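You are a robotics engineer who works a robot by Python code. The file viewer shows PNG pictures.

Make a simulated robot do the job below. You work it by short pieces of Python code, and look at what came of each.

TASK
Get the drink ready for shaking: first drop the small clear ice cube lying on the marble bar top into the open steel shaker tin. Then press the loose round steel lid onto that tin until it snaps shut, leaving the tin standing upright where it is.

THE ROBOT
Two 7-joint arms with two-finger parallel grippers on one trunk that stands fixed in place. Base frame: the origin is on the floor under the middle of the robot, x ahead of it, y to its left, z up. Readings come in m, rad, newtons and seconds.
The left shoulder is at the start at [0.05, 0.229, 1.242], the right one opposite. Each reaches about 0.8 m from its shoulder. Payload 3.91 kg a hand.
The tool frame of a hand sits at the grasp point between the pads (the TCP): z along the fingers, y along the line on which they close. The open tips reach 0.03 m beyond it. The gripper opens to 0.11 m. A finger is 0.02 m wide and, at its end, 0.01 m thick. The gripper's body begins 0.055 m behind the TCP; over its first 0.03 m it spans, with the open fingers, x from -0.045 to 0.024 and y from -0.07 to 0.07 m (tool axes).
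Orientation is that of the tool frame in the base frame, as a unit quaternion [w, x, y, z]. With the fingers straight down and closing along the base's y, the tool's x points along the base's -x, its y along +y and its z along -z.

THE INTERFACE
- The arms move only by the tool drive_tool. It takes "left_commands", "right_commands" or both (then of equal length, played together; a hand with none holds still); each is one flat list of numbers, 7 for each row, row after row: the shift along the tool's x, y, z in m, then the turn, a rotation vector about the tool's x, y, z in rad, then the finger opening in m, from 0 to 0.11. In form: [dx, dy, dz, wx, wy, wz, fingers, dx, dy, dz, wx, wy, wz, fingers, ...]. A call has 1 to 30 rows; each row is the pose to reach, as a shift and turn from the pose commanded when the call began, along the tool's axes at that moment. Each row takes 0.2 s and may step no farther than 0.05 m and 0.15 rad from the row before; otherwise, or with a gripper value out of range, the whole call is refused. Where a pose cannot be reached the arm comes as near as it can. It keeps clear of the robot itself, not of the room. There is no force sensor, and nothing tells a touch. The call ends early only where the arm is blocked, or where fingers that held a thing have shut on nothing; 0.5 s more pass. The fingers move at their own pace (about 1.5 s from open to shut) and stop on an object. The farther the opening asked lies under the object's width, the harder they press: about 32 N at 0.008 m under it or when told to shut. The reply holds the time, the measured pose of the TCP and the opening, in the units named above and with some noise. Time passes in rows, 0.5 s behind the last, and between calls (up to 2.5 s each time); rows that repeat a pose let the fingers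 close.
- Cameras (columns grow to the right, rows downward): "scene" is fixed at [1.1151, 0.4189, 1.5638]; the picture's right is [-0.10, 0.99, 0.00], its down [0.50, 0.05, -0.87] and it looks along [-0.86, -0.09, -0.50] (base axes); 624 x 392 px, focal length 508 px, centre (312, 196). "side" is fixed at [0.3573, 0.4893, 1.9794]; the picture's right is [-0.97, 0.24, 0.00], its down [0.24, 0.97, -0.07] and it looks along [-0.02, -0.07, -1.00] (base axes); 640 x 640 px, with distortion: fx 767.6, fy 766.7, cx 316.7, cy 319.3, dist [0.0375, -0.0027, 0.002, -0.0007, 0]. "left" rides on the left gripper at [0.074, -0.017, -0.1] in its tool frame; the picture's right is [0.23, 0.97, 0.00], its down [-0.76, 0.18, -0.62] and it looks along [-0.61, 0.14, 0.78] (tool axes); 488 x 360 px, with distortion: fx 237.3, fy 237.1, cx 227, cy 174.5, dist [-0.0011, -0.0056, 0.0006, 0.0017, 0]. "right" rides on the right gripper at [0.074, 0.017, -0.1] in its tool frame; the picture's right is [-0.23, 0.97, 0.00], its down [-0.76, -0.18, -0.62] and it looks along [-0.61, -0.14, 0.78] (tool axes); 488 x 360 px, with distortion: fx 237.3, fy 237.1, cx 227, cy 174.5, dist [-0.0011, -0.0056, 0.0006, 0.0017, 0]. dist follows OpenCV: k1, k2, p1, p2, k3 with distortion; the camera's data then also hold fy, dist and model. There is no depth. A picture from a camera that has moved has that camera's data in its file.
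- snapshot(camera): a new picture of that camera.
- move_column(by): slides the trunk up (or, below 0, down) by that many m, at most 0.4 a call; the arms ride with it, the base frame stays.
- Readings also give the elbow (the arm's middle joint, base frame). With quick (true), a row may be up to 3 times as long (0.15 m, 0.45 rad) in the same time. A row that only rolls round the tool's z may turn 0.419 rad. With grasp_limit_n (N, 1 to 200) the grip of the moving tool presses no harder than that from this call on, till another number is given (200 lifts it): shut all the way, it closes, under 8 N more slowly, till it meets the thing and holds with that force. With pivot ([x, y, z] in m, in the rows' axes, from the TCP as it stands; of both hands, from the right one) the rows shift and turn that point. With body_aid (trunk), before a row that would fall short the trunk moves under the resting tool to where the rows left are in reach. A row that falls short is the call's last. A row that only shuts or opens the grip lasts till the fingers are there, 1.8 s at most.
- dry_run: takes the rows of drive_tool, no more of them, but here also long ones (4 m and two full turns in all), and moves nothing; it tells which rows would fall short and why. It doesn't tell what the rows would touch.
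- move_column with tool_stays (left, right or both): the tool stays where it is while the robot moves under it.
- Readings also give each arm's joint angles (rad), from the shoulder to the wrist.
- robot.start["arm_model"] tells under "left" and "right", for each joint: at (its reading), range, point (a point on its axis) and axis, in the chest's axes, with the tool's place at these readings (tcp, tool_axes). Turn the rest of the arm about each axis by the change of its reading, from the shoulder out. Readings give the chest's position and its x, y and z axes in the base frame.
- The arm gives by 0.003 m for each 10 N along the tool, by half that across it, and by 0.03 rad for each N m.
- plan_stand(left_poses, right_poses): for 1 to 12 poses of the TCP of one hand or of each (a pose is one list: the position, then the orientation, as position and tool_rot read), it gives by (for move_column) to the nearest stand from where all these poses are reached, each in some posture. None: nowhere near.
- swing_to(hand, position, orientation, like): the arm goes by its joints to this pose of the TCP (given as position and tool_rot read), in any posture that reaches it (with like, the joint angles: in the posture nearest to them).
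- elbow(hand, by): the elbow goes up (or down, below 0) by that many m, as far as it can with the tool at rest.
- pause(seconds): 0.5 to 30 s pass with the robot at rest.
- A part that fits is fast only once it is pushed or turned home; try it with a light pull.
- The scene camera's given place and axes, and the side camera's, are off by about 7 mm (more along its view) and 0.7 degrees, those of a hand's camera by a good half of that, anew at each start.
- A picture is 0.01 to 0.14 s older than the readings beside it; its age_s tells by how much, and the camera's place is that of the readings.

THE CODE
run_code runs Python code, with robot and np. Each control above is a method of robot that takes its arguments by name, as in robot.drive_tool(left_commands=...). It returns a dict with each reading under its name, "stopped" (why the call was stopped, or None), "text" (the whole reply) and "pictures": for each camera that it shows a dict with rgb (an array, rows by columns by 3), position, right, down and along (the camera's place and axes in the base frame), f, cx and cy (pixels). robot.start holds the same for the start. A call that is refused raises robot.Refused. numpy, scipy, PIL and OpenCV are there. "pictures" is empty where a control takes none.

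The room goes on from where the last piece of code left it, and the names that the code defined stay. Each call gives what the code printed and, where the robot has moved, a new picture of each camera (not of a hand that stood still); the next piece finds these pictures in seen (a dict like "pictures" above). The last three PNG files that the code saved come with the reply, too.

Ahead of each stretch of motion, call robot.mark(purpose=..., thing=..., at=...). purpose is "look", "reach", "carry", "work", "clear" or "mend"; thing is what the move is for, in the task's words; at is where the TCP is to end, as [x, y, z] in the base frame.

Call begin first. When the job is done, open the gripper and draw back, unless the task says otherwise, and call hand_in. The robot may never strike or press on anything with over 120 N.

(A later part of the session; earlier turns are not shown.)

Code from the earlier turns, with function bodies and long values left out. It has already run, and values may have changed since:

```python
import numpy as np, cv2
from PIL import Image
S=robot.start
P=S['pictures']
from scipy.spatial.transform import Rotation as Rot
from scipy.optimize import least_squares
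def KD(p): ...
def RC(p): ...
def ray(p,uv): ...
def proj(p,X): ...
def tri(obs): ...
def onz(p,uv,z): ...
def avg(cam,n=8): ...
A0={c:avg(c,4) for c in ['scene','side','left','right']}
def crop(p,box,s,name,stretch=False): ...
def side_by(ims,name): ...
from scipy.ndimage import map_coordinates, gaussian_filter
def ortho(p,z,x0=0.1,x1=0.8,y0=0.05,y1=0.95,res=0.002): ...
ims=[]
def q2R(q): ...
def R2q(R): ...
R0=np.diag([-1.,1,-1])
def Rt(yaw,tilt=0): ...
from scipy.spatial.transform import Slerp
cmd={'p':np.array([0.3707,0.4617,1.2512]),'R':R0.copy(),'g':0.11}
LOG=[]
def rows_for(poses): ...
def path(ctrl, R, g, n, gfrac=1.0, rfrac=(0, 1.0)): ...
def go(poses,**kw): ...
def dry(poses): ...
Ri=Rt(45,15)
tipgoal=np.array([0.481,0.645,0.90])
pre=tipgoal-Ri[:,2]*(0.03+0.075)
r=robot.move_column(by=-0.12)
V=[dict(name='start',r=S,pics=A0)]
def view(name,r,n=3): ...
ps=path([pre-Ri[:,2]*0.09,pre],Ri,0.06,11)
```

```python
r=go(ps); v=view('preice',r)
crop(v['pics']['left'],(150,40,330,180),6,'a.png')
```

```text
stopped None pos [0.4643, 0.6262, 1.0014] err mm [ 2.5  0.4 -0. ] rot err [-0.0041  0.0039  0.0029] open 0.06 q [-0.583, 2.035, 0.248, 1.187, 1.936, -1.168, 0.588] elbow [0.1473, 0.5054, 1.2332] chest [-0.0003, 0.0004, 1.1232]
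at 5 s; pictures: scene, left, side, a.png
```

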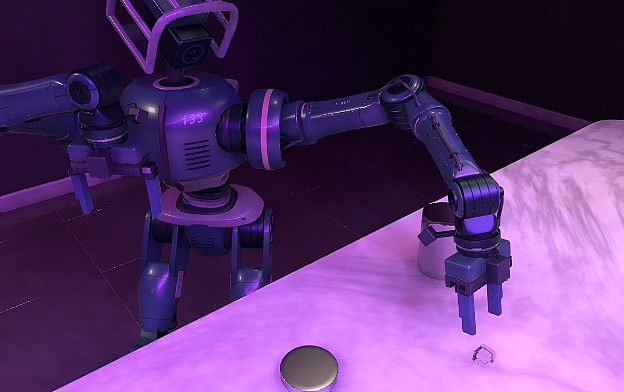

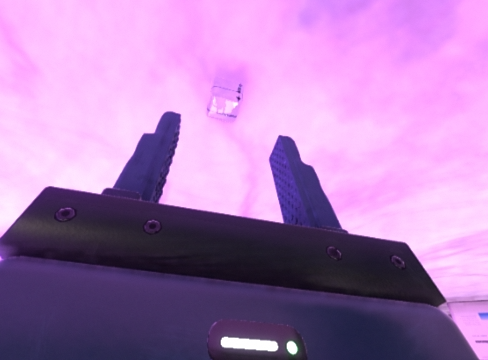

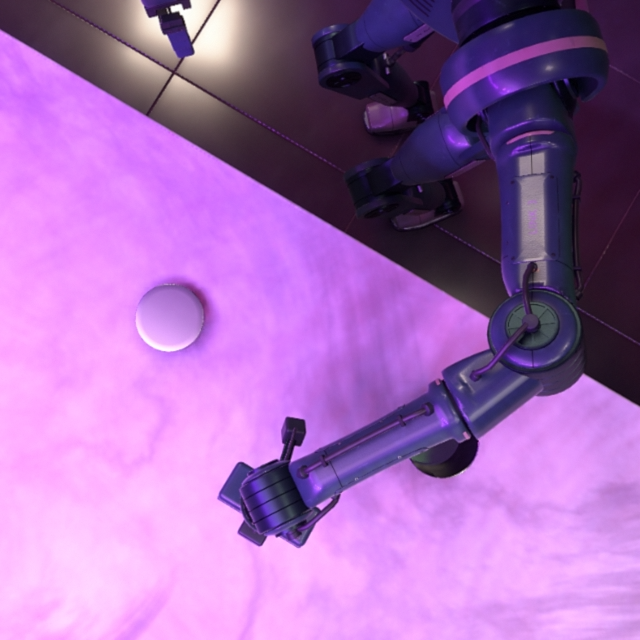

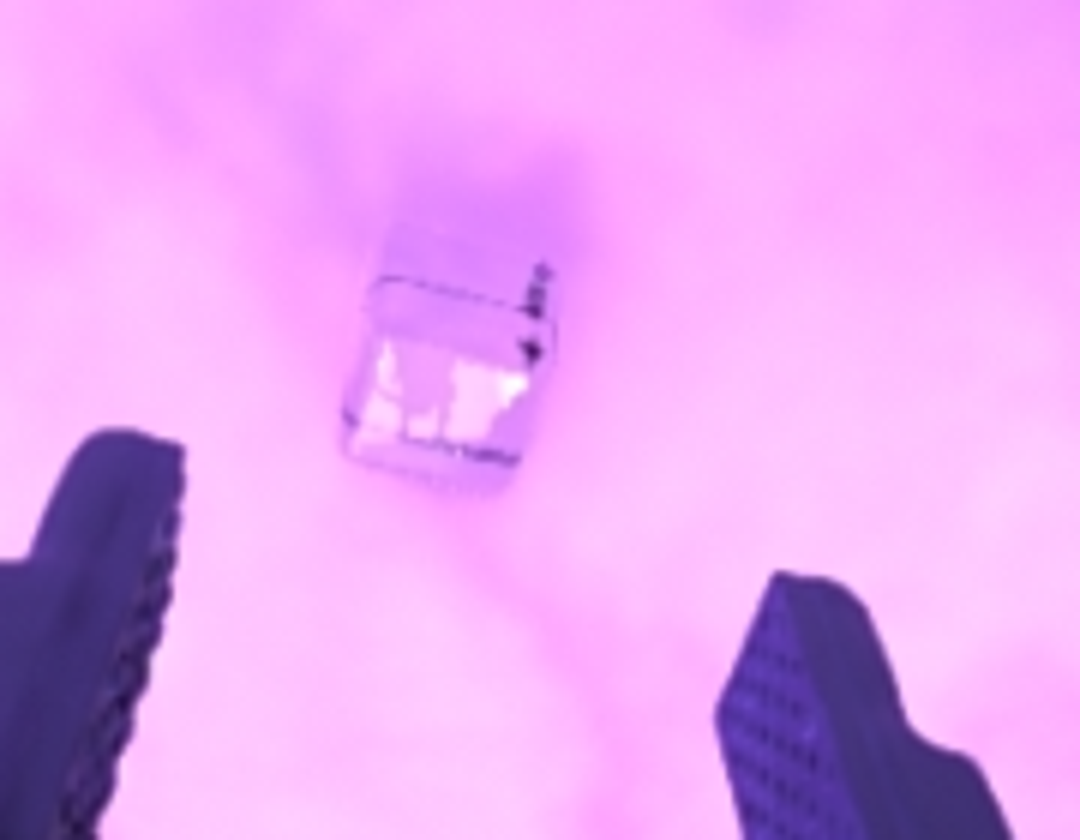

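```python
def corr(p,c):
    q=dict(p);R=RC(p);q['position']=np.array(p['position'])+R.T@c[:3]
    R2=Rot.from_rotvec(c[3:]).as_matrix().T@R
    q['right'],q['down'],q['along']=R2;return q
X0,X1,Y0,Y1,RES=0.0,0.9,0.0,1.0,0.0015
def hp(p,z):
    g=ortho(p,z,X0,X1,Y0,Y1,RES)
    m=(g[...,0]>150)&(g[...,2]>200)
    return g,m
def prep(p,z,objs):
    g,m=hp(p,z)
    m=m.astype(np.uint8)
    for (cx,cy,r,z1) in objs:
        a=np.linspace(0,2*np.pi,40);pts=[]
        for zz in [z,z1]:
            X=np.c_[cx+r*np.cos(a),cy+r*np.sin(a),np.full(40,zz)];C=p['position']
            X=C+(X-C)*((z-C[2])/(zz-C[2]));pts.append(np.c_[(X[:,1]-Y0)/RES,(X[:,0]-X0)/RES])
        cv2.fillConvexPoly(m,cv2.convexHull(np.vstack(pts).astype(np.int32)),0)
    m=cv2.erode(m,np.ones((7,7),np.uint8)).astype(float)
    G=g[...,1]
    f=lambda s:gaussian_filter(G*m,s)/np.maximum(gaussian_filter(m,s),1e-3)
    return ((f(1.3)-f(7))*m).astype(np.float32),m
def match(pa,pb,z,objs,W=20,Sr=12,thr=0.75):
    a,ma=prep(pa,z,objs);b,mb=prep(pb,z,objs);out=[]
    for i in range(W+Sr,a.shape[0]-W-Sr,W):
        for j in range(W+Sr,a.shape[1]-W-Sr,W):
            if ma[i-W:i+W+1,j-W:j+W+1].mean()<0.97 or mb[i-W:i+W+1,j-W:j+W+1].mean()<0.97: continue
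            c=cv2.matchTemplate(b[i-W-Sr:i+W+Sr+1,j-W-Sr:j+W+Sr+1],a[i-W:i+W+1,j-W:j+W+1],cv2.TM_CCOEFF_NORMED)
            k,l=np.unravel_index(c.argmax(),c.shape)
            if c[k,l]<thr or min(k,l)<1 or max(k,l)>2*Sr-1: continue
            g=np.array([c[k+1,l]-c[k-1,l],c[k,l+1]-c[k,l-1]])/2
            hxy=(c[k+1,l+1]+c[k-1,l-1]-c[k+1,l-1]-c[k-1,l+1])/4
            H=np.array([[c[k+1,l]+c[k-1,l]-2*c[k,l],hxy],[hxy,c[k,l+1]+c[k,l-1]-2*c[k,l]]])
            if np.linalg.eigvalsh(-H)[0]<0.015: continue
            d=-np.linalg.solve(H,g)+[k-Sr,l-Sr]
            Xa=np.array([X0+i*RES,Y0+j*RES,z]);Xb=Xa+np.r_[d*RES,0]
            out.append(np.r_[proj(pa,Xa)[0],proj(pb,Xb)[0],c[k,l]])
    return np.array(out).reshape(-1,5)
objs=[(0.538,0.356,0.065,0.92),(0.483,0.647,0.025,0.92),(0.227,0.6,0.06,1.04)]
CAL={c:np.zeros(6) for c in ['scene','side','left','right']};ZT=0.89
M={}
def addmatch(vi,c):
    M[(vi,c)]=match(corr(A0['side'],CAL['side']),corr(V[vi]['pics'][c],CAL[c]),ZT,objs);print(vi,c,len(M[(vi,c)]))
for k in [(0,'left'),(1,'left'),(2,'left'),(0,'scene'),(0,'right'),(1,'right')]: addmatch(*k)
for v in V:
    r_=v['r'];RL=q2R(r_['left_tool_rot']);print(RL.T@(v['pics']['left']['position']-r_['left_position']),(RC(v['pics']['left'])@RL).round(4).tolist())
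side_by([crop(V[2]['pics']['scene'],(450,280,520,375),8,None),crop(V[1]['pics']['scene'],(335,160,440,230),8,None,True)],'a.png')
side_by([crop(V[1]['pics']['right'],(418,45,488,135),8,None),crop(V[1]['pics']['left'],(110,110,185,185),10,None)],'b.png')
side_by([crop(V[2]['pics']['left'],(195,65,255,130),12,None,True),crop(V[1]['pics']['side'],(140,0,200,65),12,None,True)],'c.png')
```

```text
0 left 48
1 left 24
2 left 10
0 scene 46
0 right 9
1 right 6
[ 0.07200026 -0.0175     -0.0999442 ] [[0.2286, 0.9735, -0.0018], [-0.7625, 0.1779, -0.6221], [-0.6053, 0.1436, 0.7829]]
[ 0.07259885 -0.0181     -0.1006454 ] [[0.2252, 0.9743, -0.0004], [-0.7617, 0.1757, -0.6237], [-0.6076, 0.1408, 0.7817]]
[ 0.07409595 -0.01754653 -0.10075961] [[0.2258, 0.9742, 0.0016], [-0.7607, 0.1774, -0.6244], [-0.6085, 0.1397, 0.7811]]
at 5 s; pictures: a.png, b.png, c.png
```

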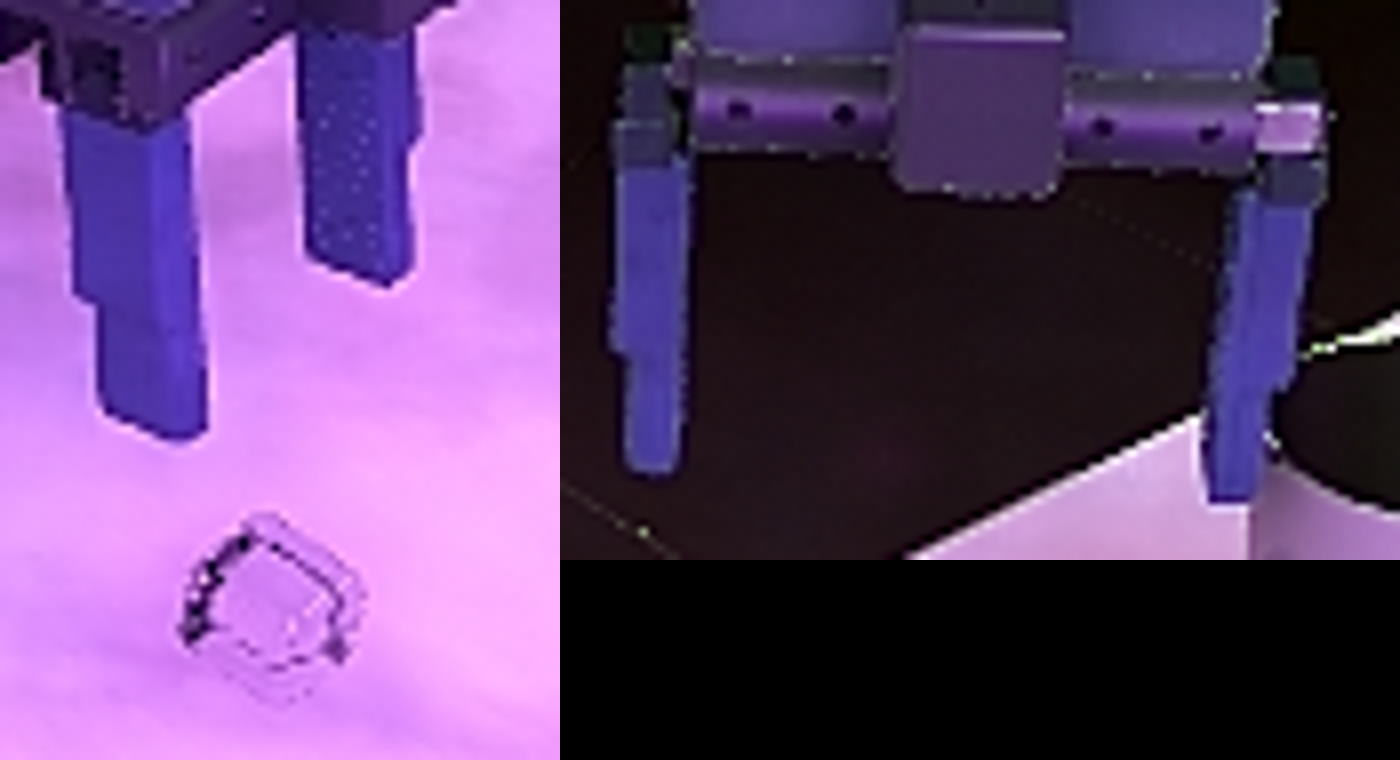

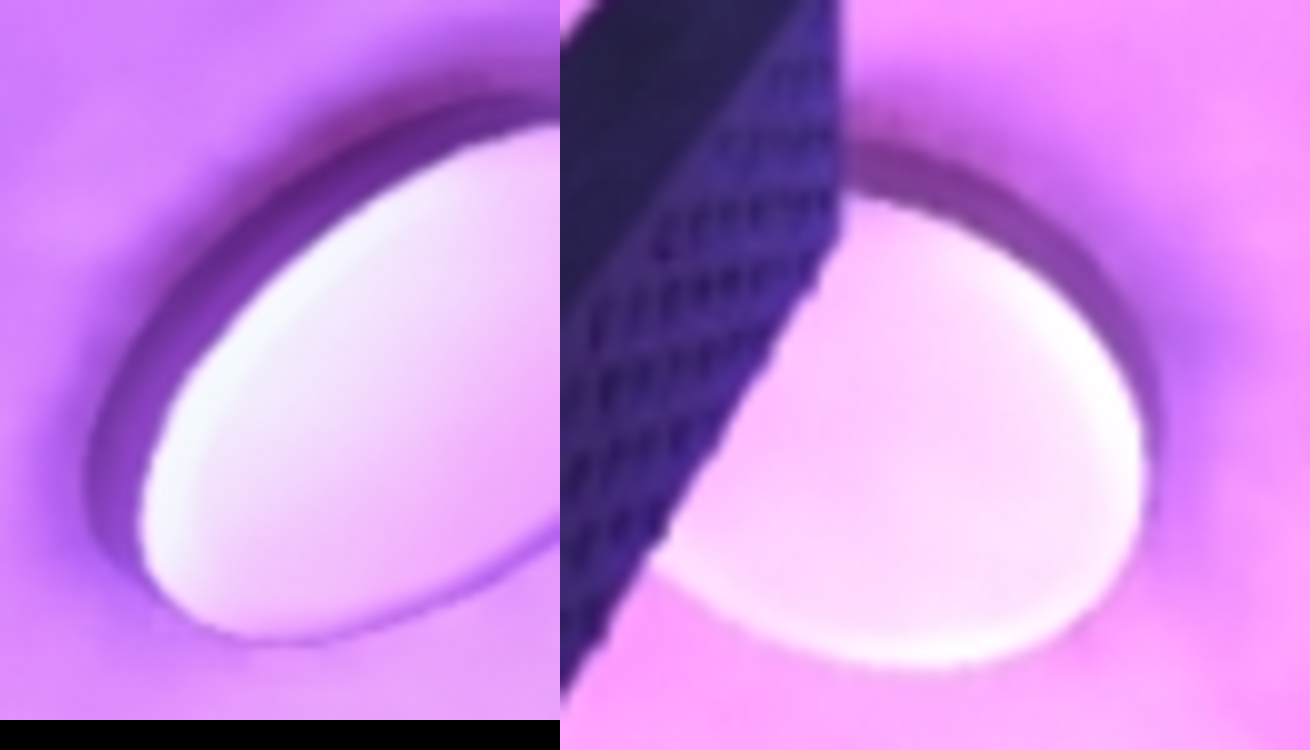

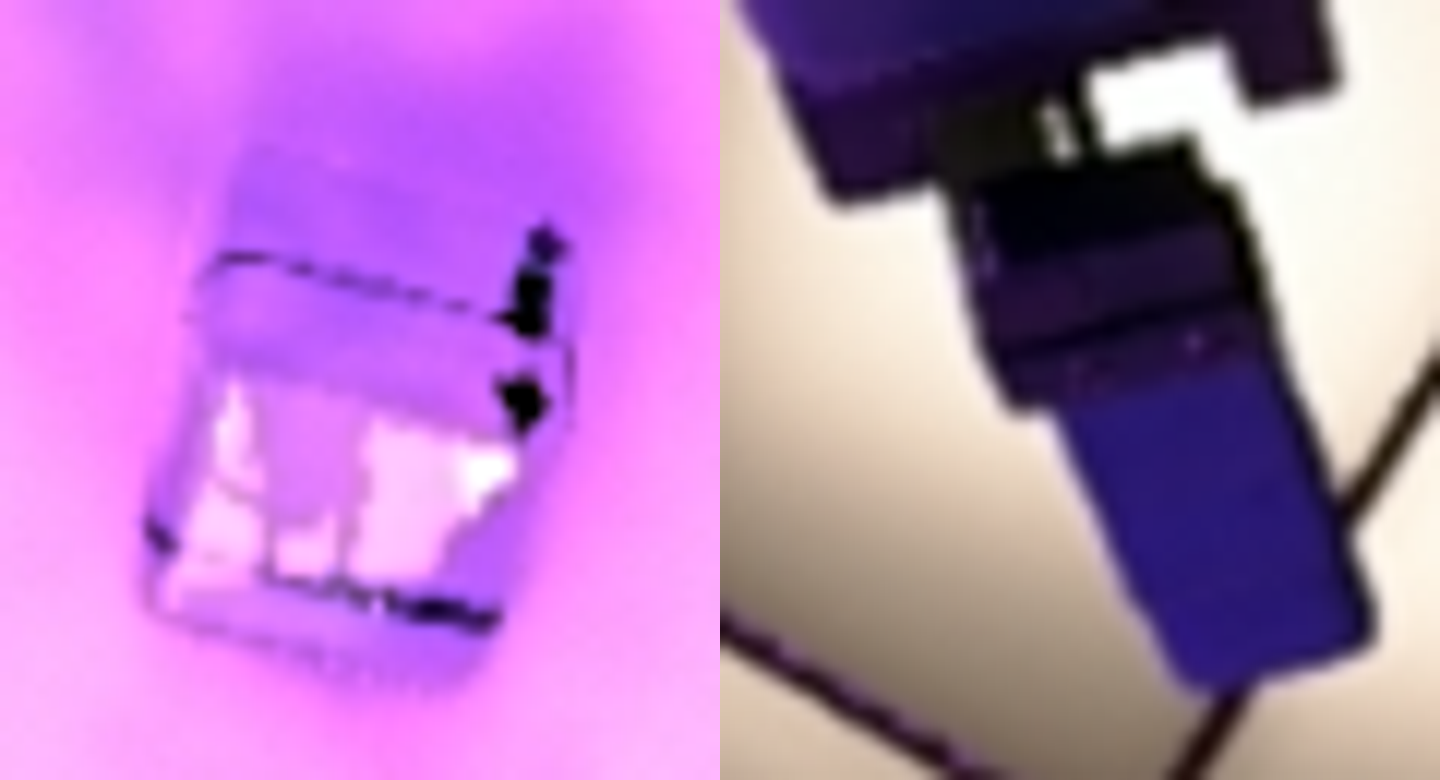

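```python
TC={'left':np.array([0.0735,-0.0172,-0.1003]),'right':np.array([0.0735,0.0172,-0.1003])}
def orth(R):
    u,s,v=np.linalg.svd(np.array(R));return u@v
RCT={'left':orth([[0.2270,0.9739,0],[-0.7614,0.1774,-0.6235],[-0.6072,0.1415,0.7818]]),'right':orth([[-0.2270,0.9739,0],[-0.7614,-0.1774,-0.6235],[-0.6072,-0.1415,0.7818]])}
def toolpose(v,h):
    ps=[np.array(v['r'][h+'_position'])];Rs=[q2R(v['r'][h+'_tool_rot'])]
    if h in v['pics']:
        p=v['pics'][h];R=RC(p).T@RCT[h];Rs.append(R);ps.append(p['position']-orth(sum(Rs))@TC[h])
    return np.mean(ps,0),orth(sum(Rs))
def camfrom(p,h,tp,tR,c):
    q=dict(p);q['position']=tp+tR@TC[h];q['right'],q['down'],q['along']=RCT[h]@tR.T;return corr(q,c)
px=lambda x,y,s,x0,y0:np.array([x/s-.5+x0,y/s-.5+y0])
# tool-point observations: (view, camera, hand, tool point, pixel, sigma)
TP=[(0,'left','left',[.0095,-.055,.0298],px(337,178,12,110,90),.7),(0,'left','left',[-.0095,-.055,.0298],px(338,520,12,110,90),.7),
(0,'left','left',[.0095,.055,.0298],px(305,157,12,290,130),.7),(0,'left','left',[-.0095,.055,.0298],px(160,435,12,290,130),.7),
(2,'left','left',[.0095,-.03,.0298],px(186,446,6,150,40),.7),(2,'left','left',[.0095,.03,.0298],px(776,570,6,150,40),.7),(2,'left','left',[-.0095,.03,.0298],px(714,716,6,150,40),.7),
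(0,'right','right',[.0095,-.055,.0298],px(345,168,12,105,130),.7),(0,'right','right',[-.0095,-.055,.0298],px(503,455,12,105,130),.7),
(0,'right','right',[.0095,.055,.0298],px(177,182,12,300,90),.7),(0,'right','right',[-.0095,.055,.0298],px(177,525,12,300,90),.7),
(0,'scene','left',[-.01,-.06,.03],px(116,575,6,330,60),.6),(0,'scene','left',[-.01,.06,.03],px(582,594,6,330,60),.6),
(0,'scene','right',[-.01,-.06,.03],px(171,595,6,40,50),.6),(0,'scene','right',[-.01,.06,.03],px(623,613,6,40,50),.6),
(1,'scene','left',[-.01,-.06,.03],px(92,474,8,335,160),.6),(1,'scene','left',[-.01,.06,.03],px(672,504,8,335,160),.6),
(2,'scene','left',[-.01,-.035,.03],px(196,439,8,450,280),.6),(2,'scene','left',[-.0095,.03,.03],px(388,288,8,450,280),.6),(2,'scene','left',[.0095,.03,.03],px(305,254,8,450,280),.7),
(1,'side','right',[0,.064,.029],px(563,673,12,140,0),.7)]
EXTRA=[]  # functions (cams, z, obj)->residuals
OBJ=np.zeros(0)
names=['scene','side','left','right']
def solve():
    global CAL,ZT,CAMS,POSE,OBJ,SOL
    keys=[(i,'left') for i in range(len(V))]+[(0,'right'),(1,'right')]
    base={k:toolpose(V[k[0]],k[1]) for k in keys}
    no=len(OBJ)
    def unpack(x):
        cal={c:x[1+6*i:7+6*i] for i,c in enumerate(names)};pose={};cams={}
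        for i,k in enumerate(keys):
            d=x[25+no+6*i:31+no+6*i];pose[k]=(base[k][0]+d[:3],Rot.from_rotvec(d[3:]).as_matrix()@base[k][1])
            cams[k]=camfrom(V[k[0]]['pics'][k[1]],k[1],*pose[k],cal[k[1]])
        for c in ['scene','side']:
            q=corr(A0[c],cal[c])
            for i in range(len(V)): cams[(i,c)]=dict(q,rgb=V[i]['pics'][c]['rgb'])
        return cal,pose,cams
    def res(x,verbose=False):
        cal,pose,cams=unpack(x);z=x[0];o=[]
        for c in names:
            s=1 if c in('scene','side') else .55
            o.append(cal[c]/(s*np.array([.005,.005,.009,.008,.008,.008])))
        o.append((x[25+no:].reshape(-1,6)/[.0005,.0005,.0005,.0013,.0013,.0013]).ravel())
        for k,m in M.items():
            if not len(m):continue
            e=(onz(cams[(0,'side')],m[:,:2],z)-onz(cams[k],m[:,2:4],z))[:,:2]
            if verbose:print(k,len(m),'rms mm',(e.std(0)*1e3).round(2),(e.mean(0)*1e3).round(2))
            o.append(e.ravel()/0.001)
        for vi,c,h,t,uv,s in TP:
            tp,tR=pose[(vi,h)];e=proj(cams[(vi,c)],tp+tR@np.array(t))[0]-uv;o.append(e/s)
            if verbose and abs(e).max()>0.8:print(vi,c,h,t,e.round(1))
        for f in EXTRA:o.append(f(cams,z,x[25:25+no],pose,verbose))
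        return np.concatenate(o)
    x=np.r_[ZT,np.concatenate([CAL[c] for c in names]),OBJ,np.zeros(6*len(keys))]
    SOL=least_squares(res,x,loss='soft_l1',f_scale=1.5,x_scale=0.001)
    x=SOL.x;res(x,True);CAL,POSE,CAMS=unpack(x);ZT=x[0];OBJ=x[25:25+no]
    sd=np.sqrt(np.diag(np.linalg.inv(SOL.jac.T@SOL.jac)))
    print('ZT',ZT,sd[0]);print('OBJ',OBJ.round(4),sd[25:25+no].round(4))
    for i,c in enumerate(names):print(c,CAL[c].round(4),sd[1+6*i:7+6*i].round(4))
solve()
for k in list(M):addmatch(*k)
solve()
ice,e=tri([(CAMS[(2,'scene')],px(272,608,8,450,280)),(CAMS[(0,'side')],px(248,240,12,237,492)),(CAMS[(0,'left')],px(247,250,12,280,105)),(CAMS[(2,'left')],px(368,420,12,195,65))]);print(ice,e)
def overlay(p,box,s,lines,stretch=False):
    a=np.array(crop(p,box,s,None,stretch))
    for L,col in lines:
        uv=(proj(p,L)-box[:2]+.5)*s
        cv2.polylines(a,[np.round(uv*16).astype(np.int32)],False,col,1,cv2.LINE_AA,4)
    return Image.fromarray(a)
def cube(c,h,yaw):
    R=Rot.from_euler('z',yaw,degrees=True).as_matrix();sq=np.array([[1,1],[1,-1],[-1,-1],[-1,1],[1,1]])
    return [(c+np.c_[sq,np.full(5,k)]*h@R.T,(0,160,0)) for k in(-1,1)]
L=cube(ice,0.0125,45)
side_by([overlay(CAMS[(2,'left')],(195,65,255,130),10,L,True),overlay(CAMS[(0,'side')],(237,492,277,532),10,L,True),overlay(CAMS[(0,'scene')],(464,336,504,376),10,L,True)],'a.png')
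```

```text
(0, 'left') 48 rms mm [1.14 0.98] [0.02 0.02]
(1, 'left') 24 rms mm [0.77 0.56] [-0.    0.07]
(2, 'left') 10 rms mm [0.7  1.18] [-0.09 -0.39]
(0, 'scene') 46 rms mm [0.62 0.75] [ 0.04 -0.04]
(0, 'right') 9 rms mm [0.7  1.33] [-0.1  -0.03]
(1, 'right') 6 rms mm [0.43 1.1 ] [0.17 0.14]
2 left left [0.0095, -0.03, 0.0298] [1.  0.1]
2 left left [0.0095, 0.03, 0.0298] [-1.2 -0.2]
2 left left [-0.0095, 0.03, 0.0298] [-1.  -0.2]
0 scene right [-0.01, 0.06, 0.03] [-1.1 -0. ]
ZT 0.8982666781451751 0.0006727169861720474
OBJ [] []
scene [-0.0004 -0.0043  0.0026  0.0021 -0.0001  0.0018] [0.0018 0.0012 0.0013 0.0013 0.002  0.001 ]
side [-0.0031 -0.005   0.0051  0.0015 -0.0018  0.0038] [0.0031 0.0027 0.0014 0.0025 0.0032 0.0013]
left [ 0.0002  0.0007 -0.0012 -0.003  -0.0023 -0.0011] [0.0004 0.0004 0.0005 0.0019 0.0018 0.0015]
right [ 0.002  -0.0005  0.0027 -0.0035  0.0044  0.0042] [0.0004 0.0005 0.0005 0.0025 0.0019 0.0017]
0 left 44
1 left 27
2 left 10
0 scene 46
0 right 9
1 right 7
(0, 'left') 44 rms mm [1.16 0.91] [-0.02  0.03]
(1, 'left') 27 rms mm [0.78 0.74] [-0.04  0.07]
(2, 'left') 10 rms mm [0.51 0.88] [ 0.02 -0.23]
(0, 'scene') 46 rms mm [0.67 0.75] [-0.01 -0.05]
(0, 'right') 9 rms mm [0.96 0.56] [-0.05  0.05]
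(1, 'right') 7 rms mm [0.61 1.17] [ 0.2  -0.08]
2 left left [0.0095, -0.03, 0.0298] [1.  0.1]
2 left left [0.0095, 0.03, 0.0298] [-1.3 -0.2]
2 left left [-0.0095, 0.03, 0.0298] [-1.  -0.2]
0 scene right [-0.01, 0.06, 0.03] [-1.1 -0.1]
ZT 0.898908135464032 0.0006750960007626697
OBJ [] []
scene [-0.0007 -0.0034  0.0029  0.0032  0.0004  0.0018] [0.0018 0.0012 0.0013 0.0013 0.002  0.001 ]
side [-0.0035 -0.0043  0.0052  0.0021 -0.0015  0.0044] [0.0032 0.0027 0.0014 0.0025 0.0032 0.0013]
left [ 0.0003  0.0005 -0.0012 -0.0045 -0.0024 -0.0013] [0.0004 0.0004 0.0005 0.002  0.0018 0.0015]
right [ 0.0016 -0.0006  0.0028 -0.0043  0.0065  0.0034] [0.0004 0.0005 0.0005 0.0025 0.0018 0.0016]
[0.48347197 0.6404078  0.91170072] [array([0.2, 0. ]), array([0.7, 0.1]), array([-0. , -0.1]), array([-1.3,  0.2])]
at 5 s; pictures: a.png
```

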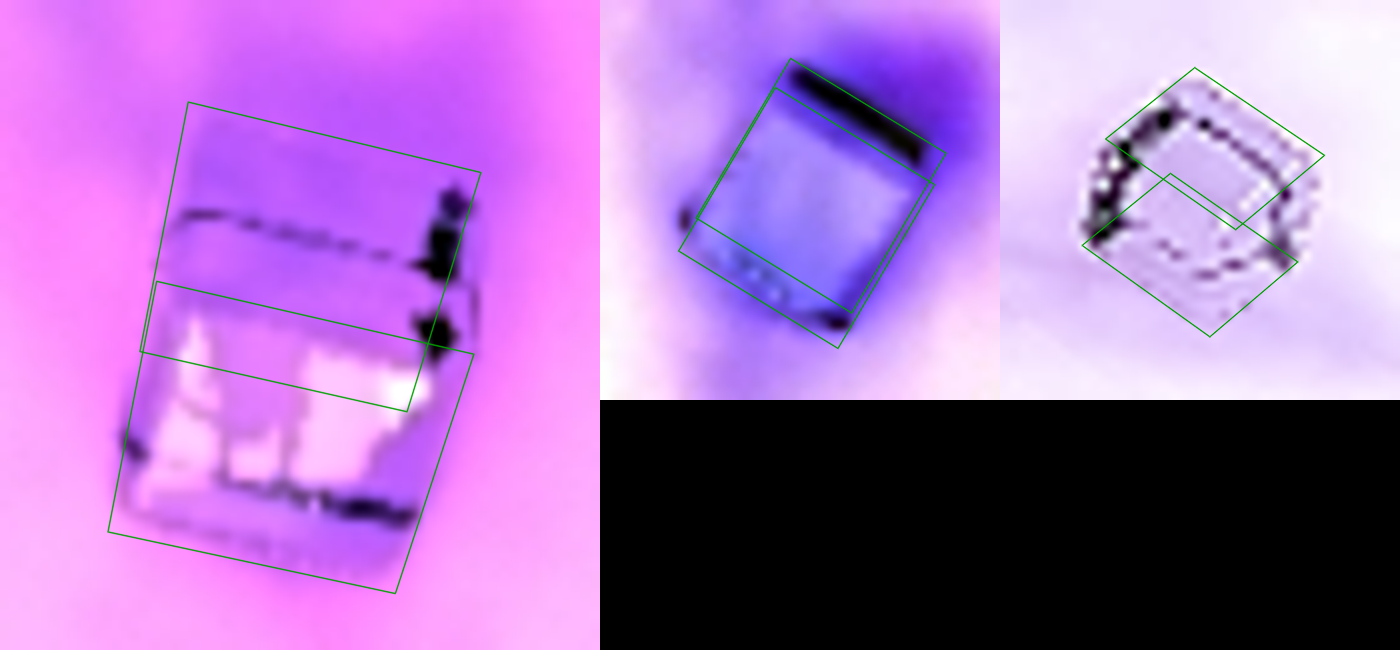

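```python
print('lid',tri([(CAMS[(0,'scene')],px(313,287,8,270,332)),(CAMS[(0,'side')],(169.4,317.2)),(CAMS[(0,'right')],px(320,310,8,380,30))]))
print('tin top',tri([(CAMS[(0,'scene')],px(331,193,8,405,190)),(CAMS[(0,'side')],px(410,400,8,390,390))]))
off=POSE[(2,'left')][0]-cmd['p'];print(off,Rot.from_matrix(POSE[(2,'left')][1]@cmd['R'].T).as_rotvec())
ice=np.array([0.4832,0.6407,0.912])
gp=ice-0.0218*Ri[:,2]
robot.mark(purpose='reach',thing='ice cube',at=[float(x) for x in gp])
ps=path([gp-off*0.7-Ri[:,2]*0.04,gp-off*0.7],Ri,0.046,7)
ps+=[(ps[-1][0],Ri,0.046),(ps[-1][0],Ri,0.0)]
t=robot.dry_run(left_commands=rows_for(ps))['text'];print(t)
if 'every row' in t:
    r=go(ps,grasp_limit_n=12);v=view('icegrip',r)
    side_by([crop(v['pics']['left'],(170,80,290,200),6,None),crop(v['pics']['scene'],(445,300,525,380),8,None)],'a.png')
```

```text
lid (array([0.537847  , 0.35339108, 0.91260031]), [array([ 0.4, -0.2]), array([0.9, 0. ]), array([-0.8,  1. ])])
tin top (array([0.23379066, 0.59365342, 1.03265671]), [array([-0.1, -0. ]), array([0. , 0.1])])
[ 0.00231092 -0.0005757   0.00022066] [-0.00379644  0.00352119  0.00118987]
every row is in reach
stopped None pos [0.4766, 0.6394, 0.9337] err mm [-1.   2.3  0.8] rot err [-0.0016 -0.0015  0.0008] open 0.026 q [-0.857, 2.046, 0.328, 1.084, 2.005, -1.009, 0.539] elbow [0.1746, 0.4996, 1.2057] chest [-0.0003, 0.0005, 1.1232]
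at 8 s; pictures: scene, left, side, a.png
```

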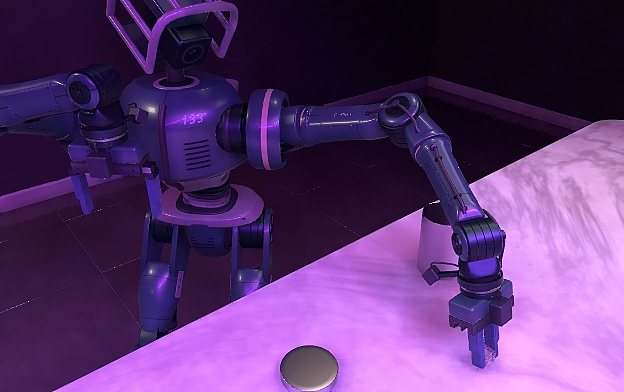

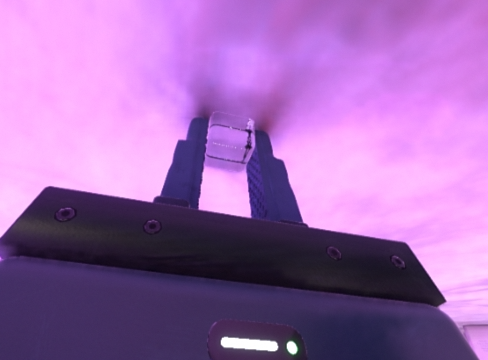

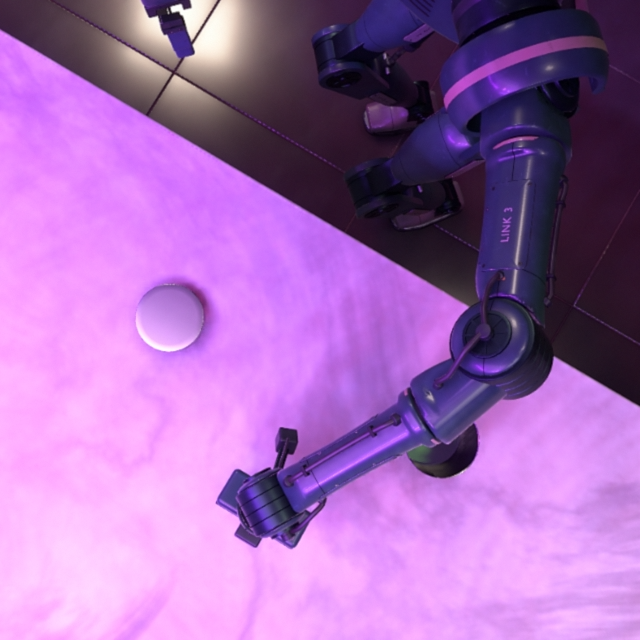

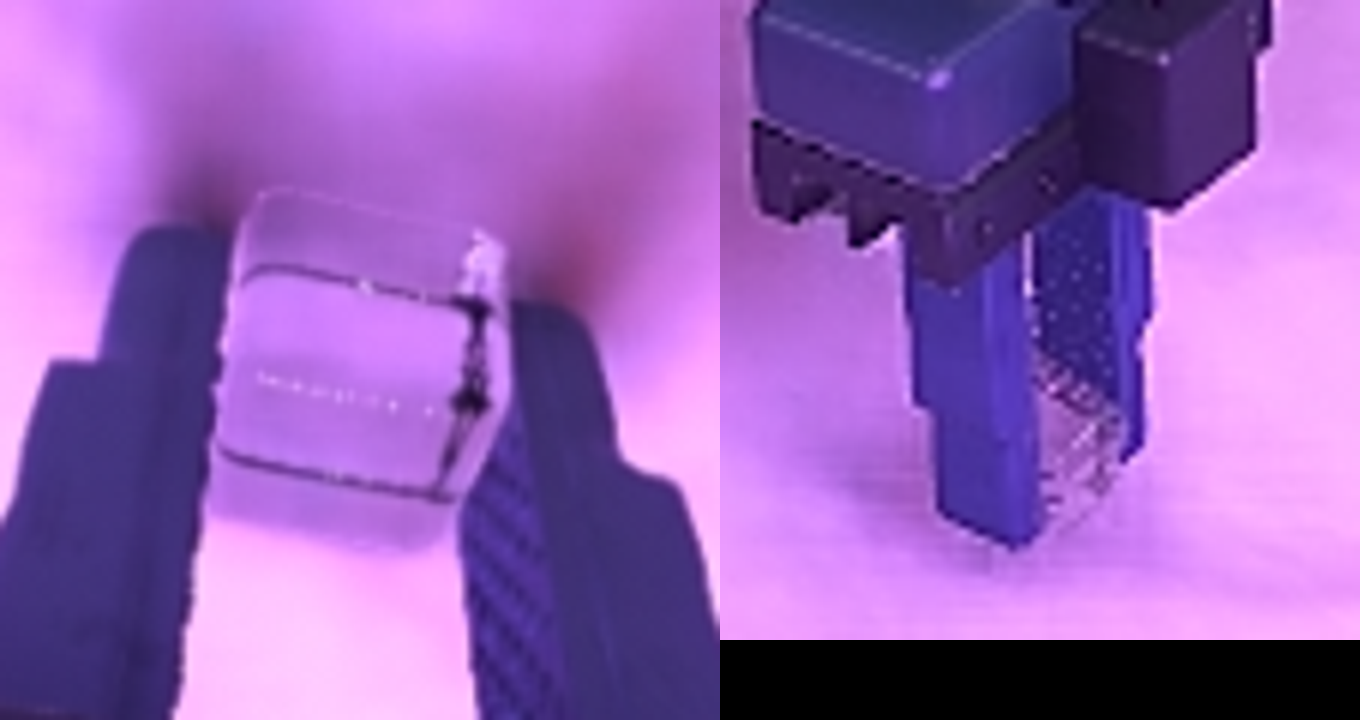

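```python
tin=np.array([0.2338,0.5937,1.0327]);Rv=Rt(45,0)
robot.mark(purpose='carry',thing='ice cube',at=[tin[0],tin[1],1.045])
ps=path([[0.47,0.633,1.10],[0.33,0.61,1.17],[tin[0],tin[1],1.14],[tin[0],tin[1],1.10]],Rv,0.0,14)
print(np.array([p for p,_,_ in ps]).round(3))
t=robot.dry_run(left_commands=rows_for(ps+[(np.r_[tin[:2],1.05],Rv,0)]))['text'];print(t)
if 'every row' in t:
    r=go(ps);v=view('overtin',r)
    crop(v['pics']['left'],(120,20,340,220),5,'a.png')
```

```text
[[0.477 0.637 0.938]
 [0.476 0.637 0.952]
 [0.472 0.636 0.974]
 [0.464 0.634 1.003]
 [0.45  0.631 1.035]
 [0.427 0.627 1.068]
 [0.397 0.621 1.097]
 [0.361 0.615 1.119]
 [0.324 0.609 1.131]
 [0.289 0.603 1.134]
 [0.26  0.598 1.129]
 [0.241 0.595 1.117]
 [0.234 0.594 1.105]
 [0.234 0.594 1.1  ]]
every row is in reach
stopped None pos [0.235, 0.5927, 1.102] err mm [ 1.2 -1.   2. ] rot err [ 0.0023 -0.0055  0.005 ] open 0.026 q [0.761, 2.147, -0.677, 1.662, 1.995, -1.688, 0.52] elbow [-0.0454, 0.4952, 1.2477] chest [-0.0003, 0.0005, 1.1228]
at 12 s; pictures: scene, left, side, a.png
```

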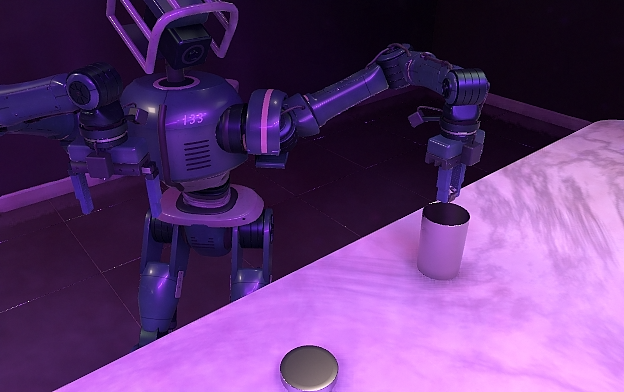

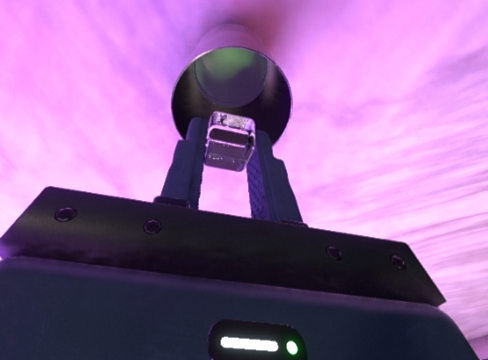

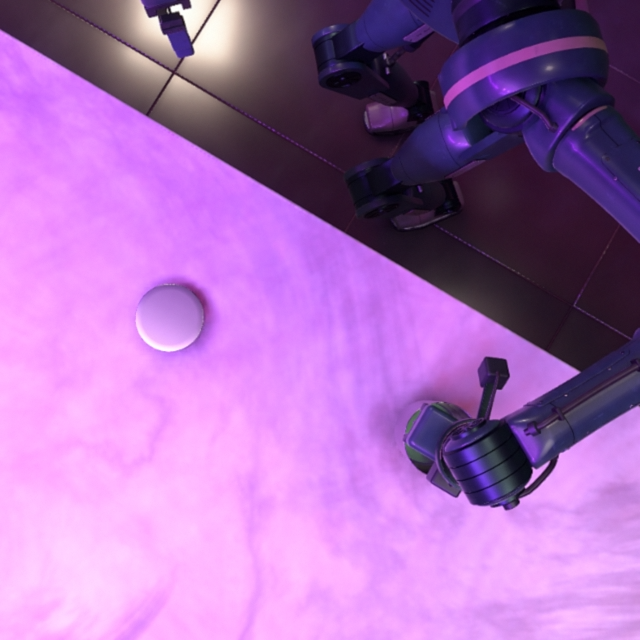

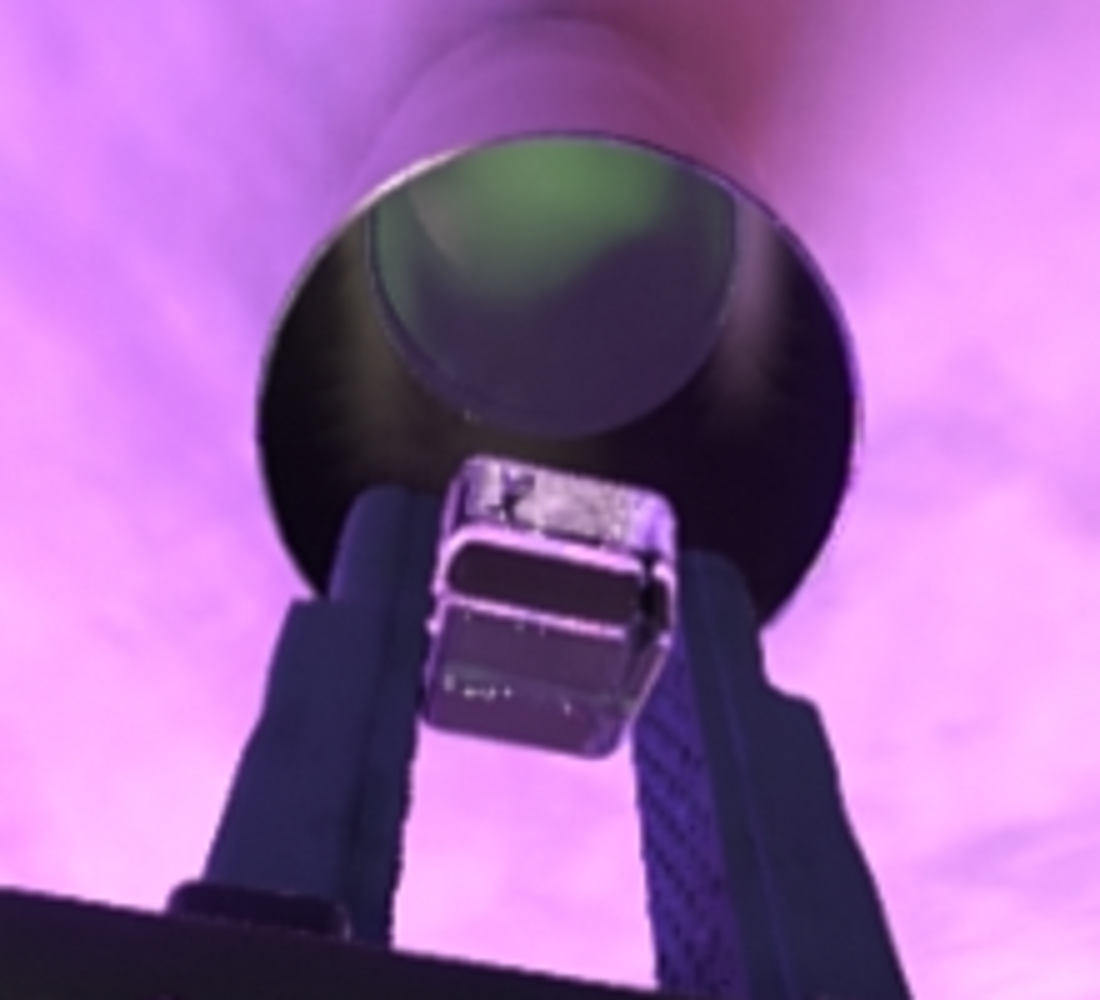

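```python
addmatch(4,'left');solve()
def circ(c,r,a0=0,a1=360,n=120):
    a=np.radians(np.linspace(a0,a1,n));return np.c_[c[0]+r*np.cos(a),c[1]+r*np.sin(a),np.full(n,c[2])]
L=[(circ(tin,0.045),(255,255,0)),(circ(np.r_[tin[:2],0.94],0.042),(0,255,255)),(circ(np.r_[tin[:2],0.9],0.044),(0,255,0))]
overlay(CAMS[(4,'left')],(150,10,320,170),6,L).save('a.png')
side_by([overlay(CAMS[(0,'scene')],(405,190,485,290),8,L),overlay(CAMS[(0,'side')],(390,390,490,490),8,L)],'b.png')
```

```text
4 left 8
(0, 'left') 44 rms mm [1.17 0.91] [-0.03  0.05]
(1, 'left') 27 rms mm [0.78 0.74] [-0.06  0.09]
(2, 'left') 10 rms mm [0.53 0.84] [-0.06 -0.16]
(0, 'scene') 46 rms mm [0.65 0.74] [-0.01 -0.04]
(0, 'right') 9 rms mm [0.99 0.59] [-0.04  0.03]
(1, 'right') 7 rms mm [0.61 1.22] [ 0.16 -0.08]
(4, 'left') 8 rms mm [0.72 1.07] [ 0.2  -0.33]
0 left left [-0.0095, 0.055, 0.0298] [-0.8 -0.4]
2 left left [0.0095, -0.03, 0.0298] [1.1 0.1]
2 left left [0.0095, 0.03, 0.0298] [-1.3 -0.2]
2 left left [-0.0095, 0.03, 0.0298] [-1.  -0.2]
0 scene right [-0.01, 0.06, 0.03] [-1.1 -0. ]
ZT 0.8986936579370443 0.0006404719319782087
OBJ [] []
scene [-0.0016 -0.0031  0.0025  0.0037  0.0015  0.0016] [0.0017 0.0012 0.0013 0.0013 0.0019 0.001 ]
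side [-0.0065 -0.0042  0.0038  0.0021  0.0018  0.0044] [0.0031 0.0027 0.0012 0.0025 0.003  0.0013]
left [ 0.0002  0.0007 -0.0014 -0.0033 -0.0024 -0.0006] [0.0004 0.0004 0.0005 0.0019 0.0017 0.0014]
right [ 0.0016 -0.0004  0.0028 -0.0028  0.0068  0.0034] [0.0004 0.0005 0.0005 0.0024 0.0018 0.0016]
at 12 s; pictures: a.png, b.png
```

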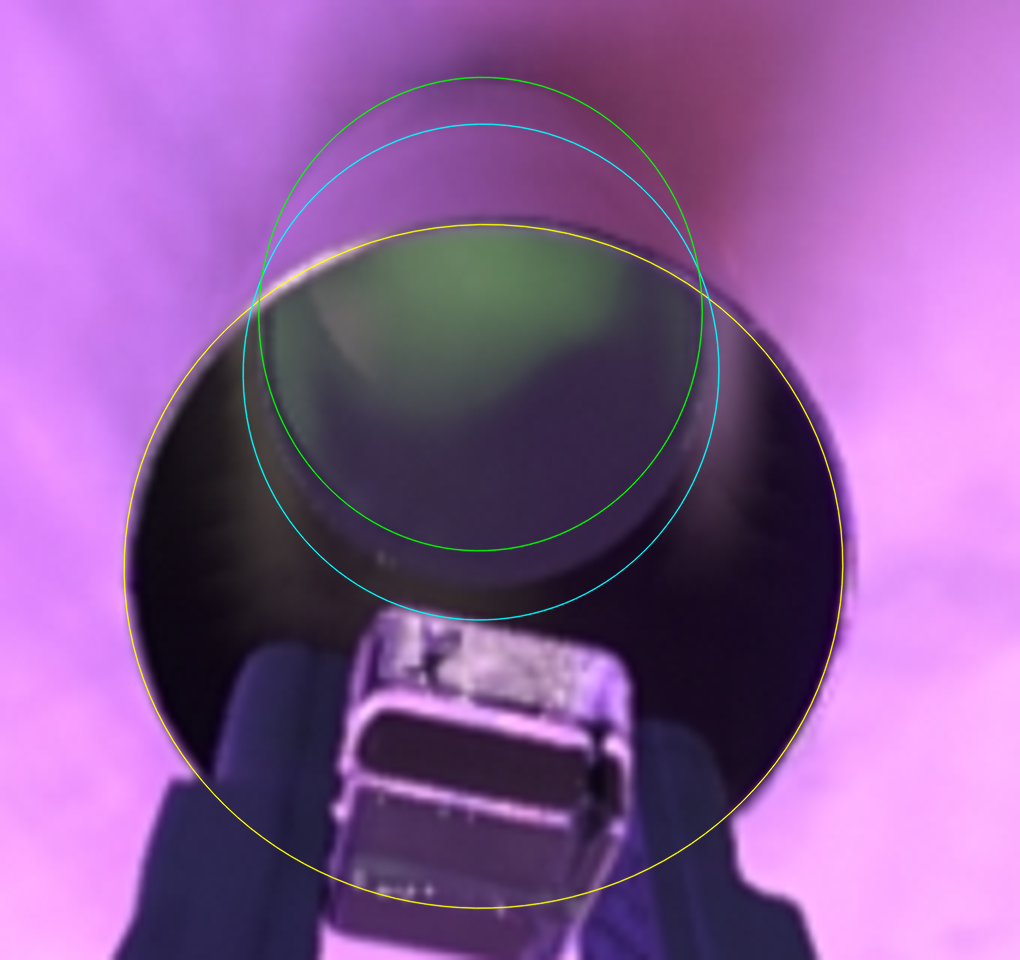

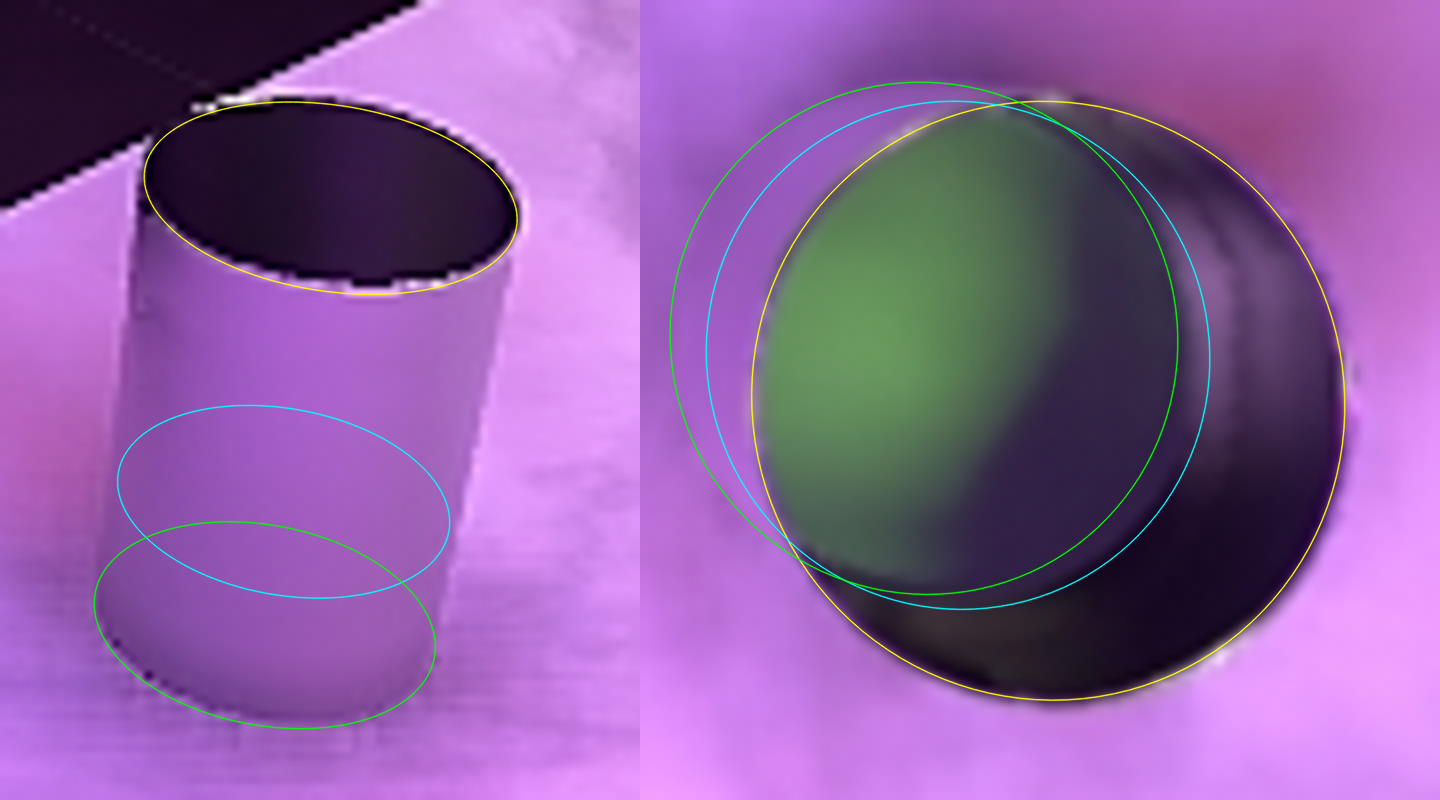

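```python
tgt=np.array([0.2315,0.5945,1.038])
robot.mark(purpose='carry',thing='ice cube',at=[float(x) for x in tgt])
ps=path([tgt],Rv,0.0,5)+[(tgt,Rv,0.042)]
r=go(ps);v=view('drop',r)
crop(v['pics']['left'],(120,20,340,220),5,'a.png')
```

```text
stopped None pos [0.2316, 0.5923, 1.038] err mm [ 0.1 -2.2  0. ] rot err [ 0.0023 -0.0055  0.005 ] open 0.0423 q [0.822, 2.138, -0.888, 1.759, 1.943, -1.517, 0.532] elbow [-0.0556, 0.4975, 1.2343] chest [-0.0003, 0.0005, 1.1228]
at 13 s; pictures: scene, left, side, a.png
```

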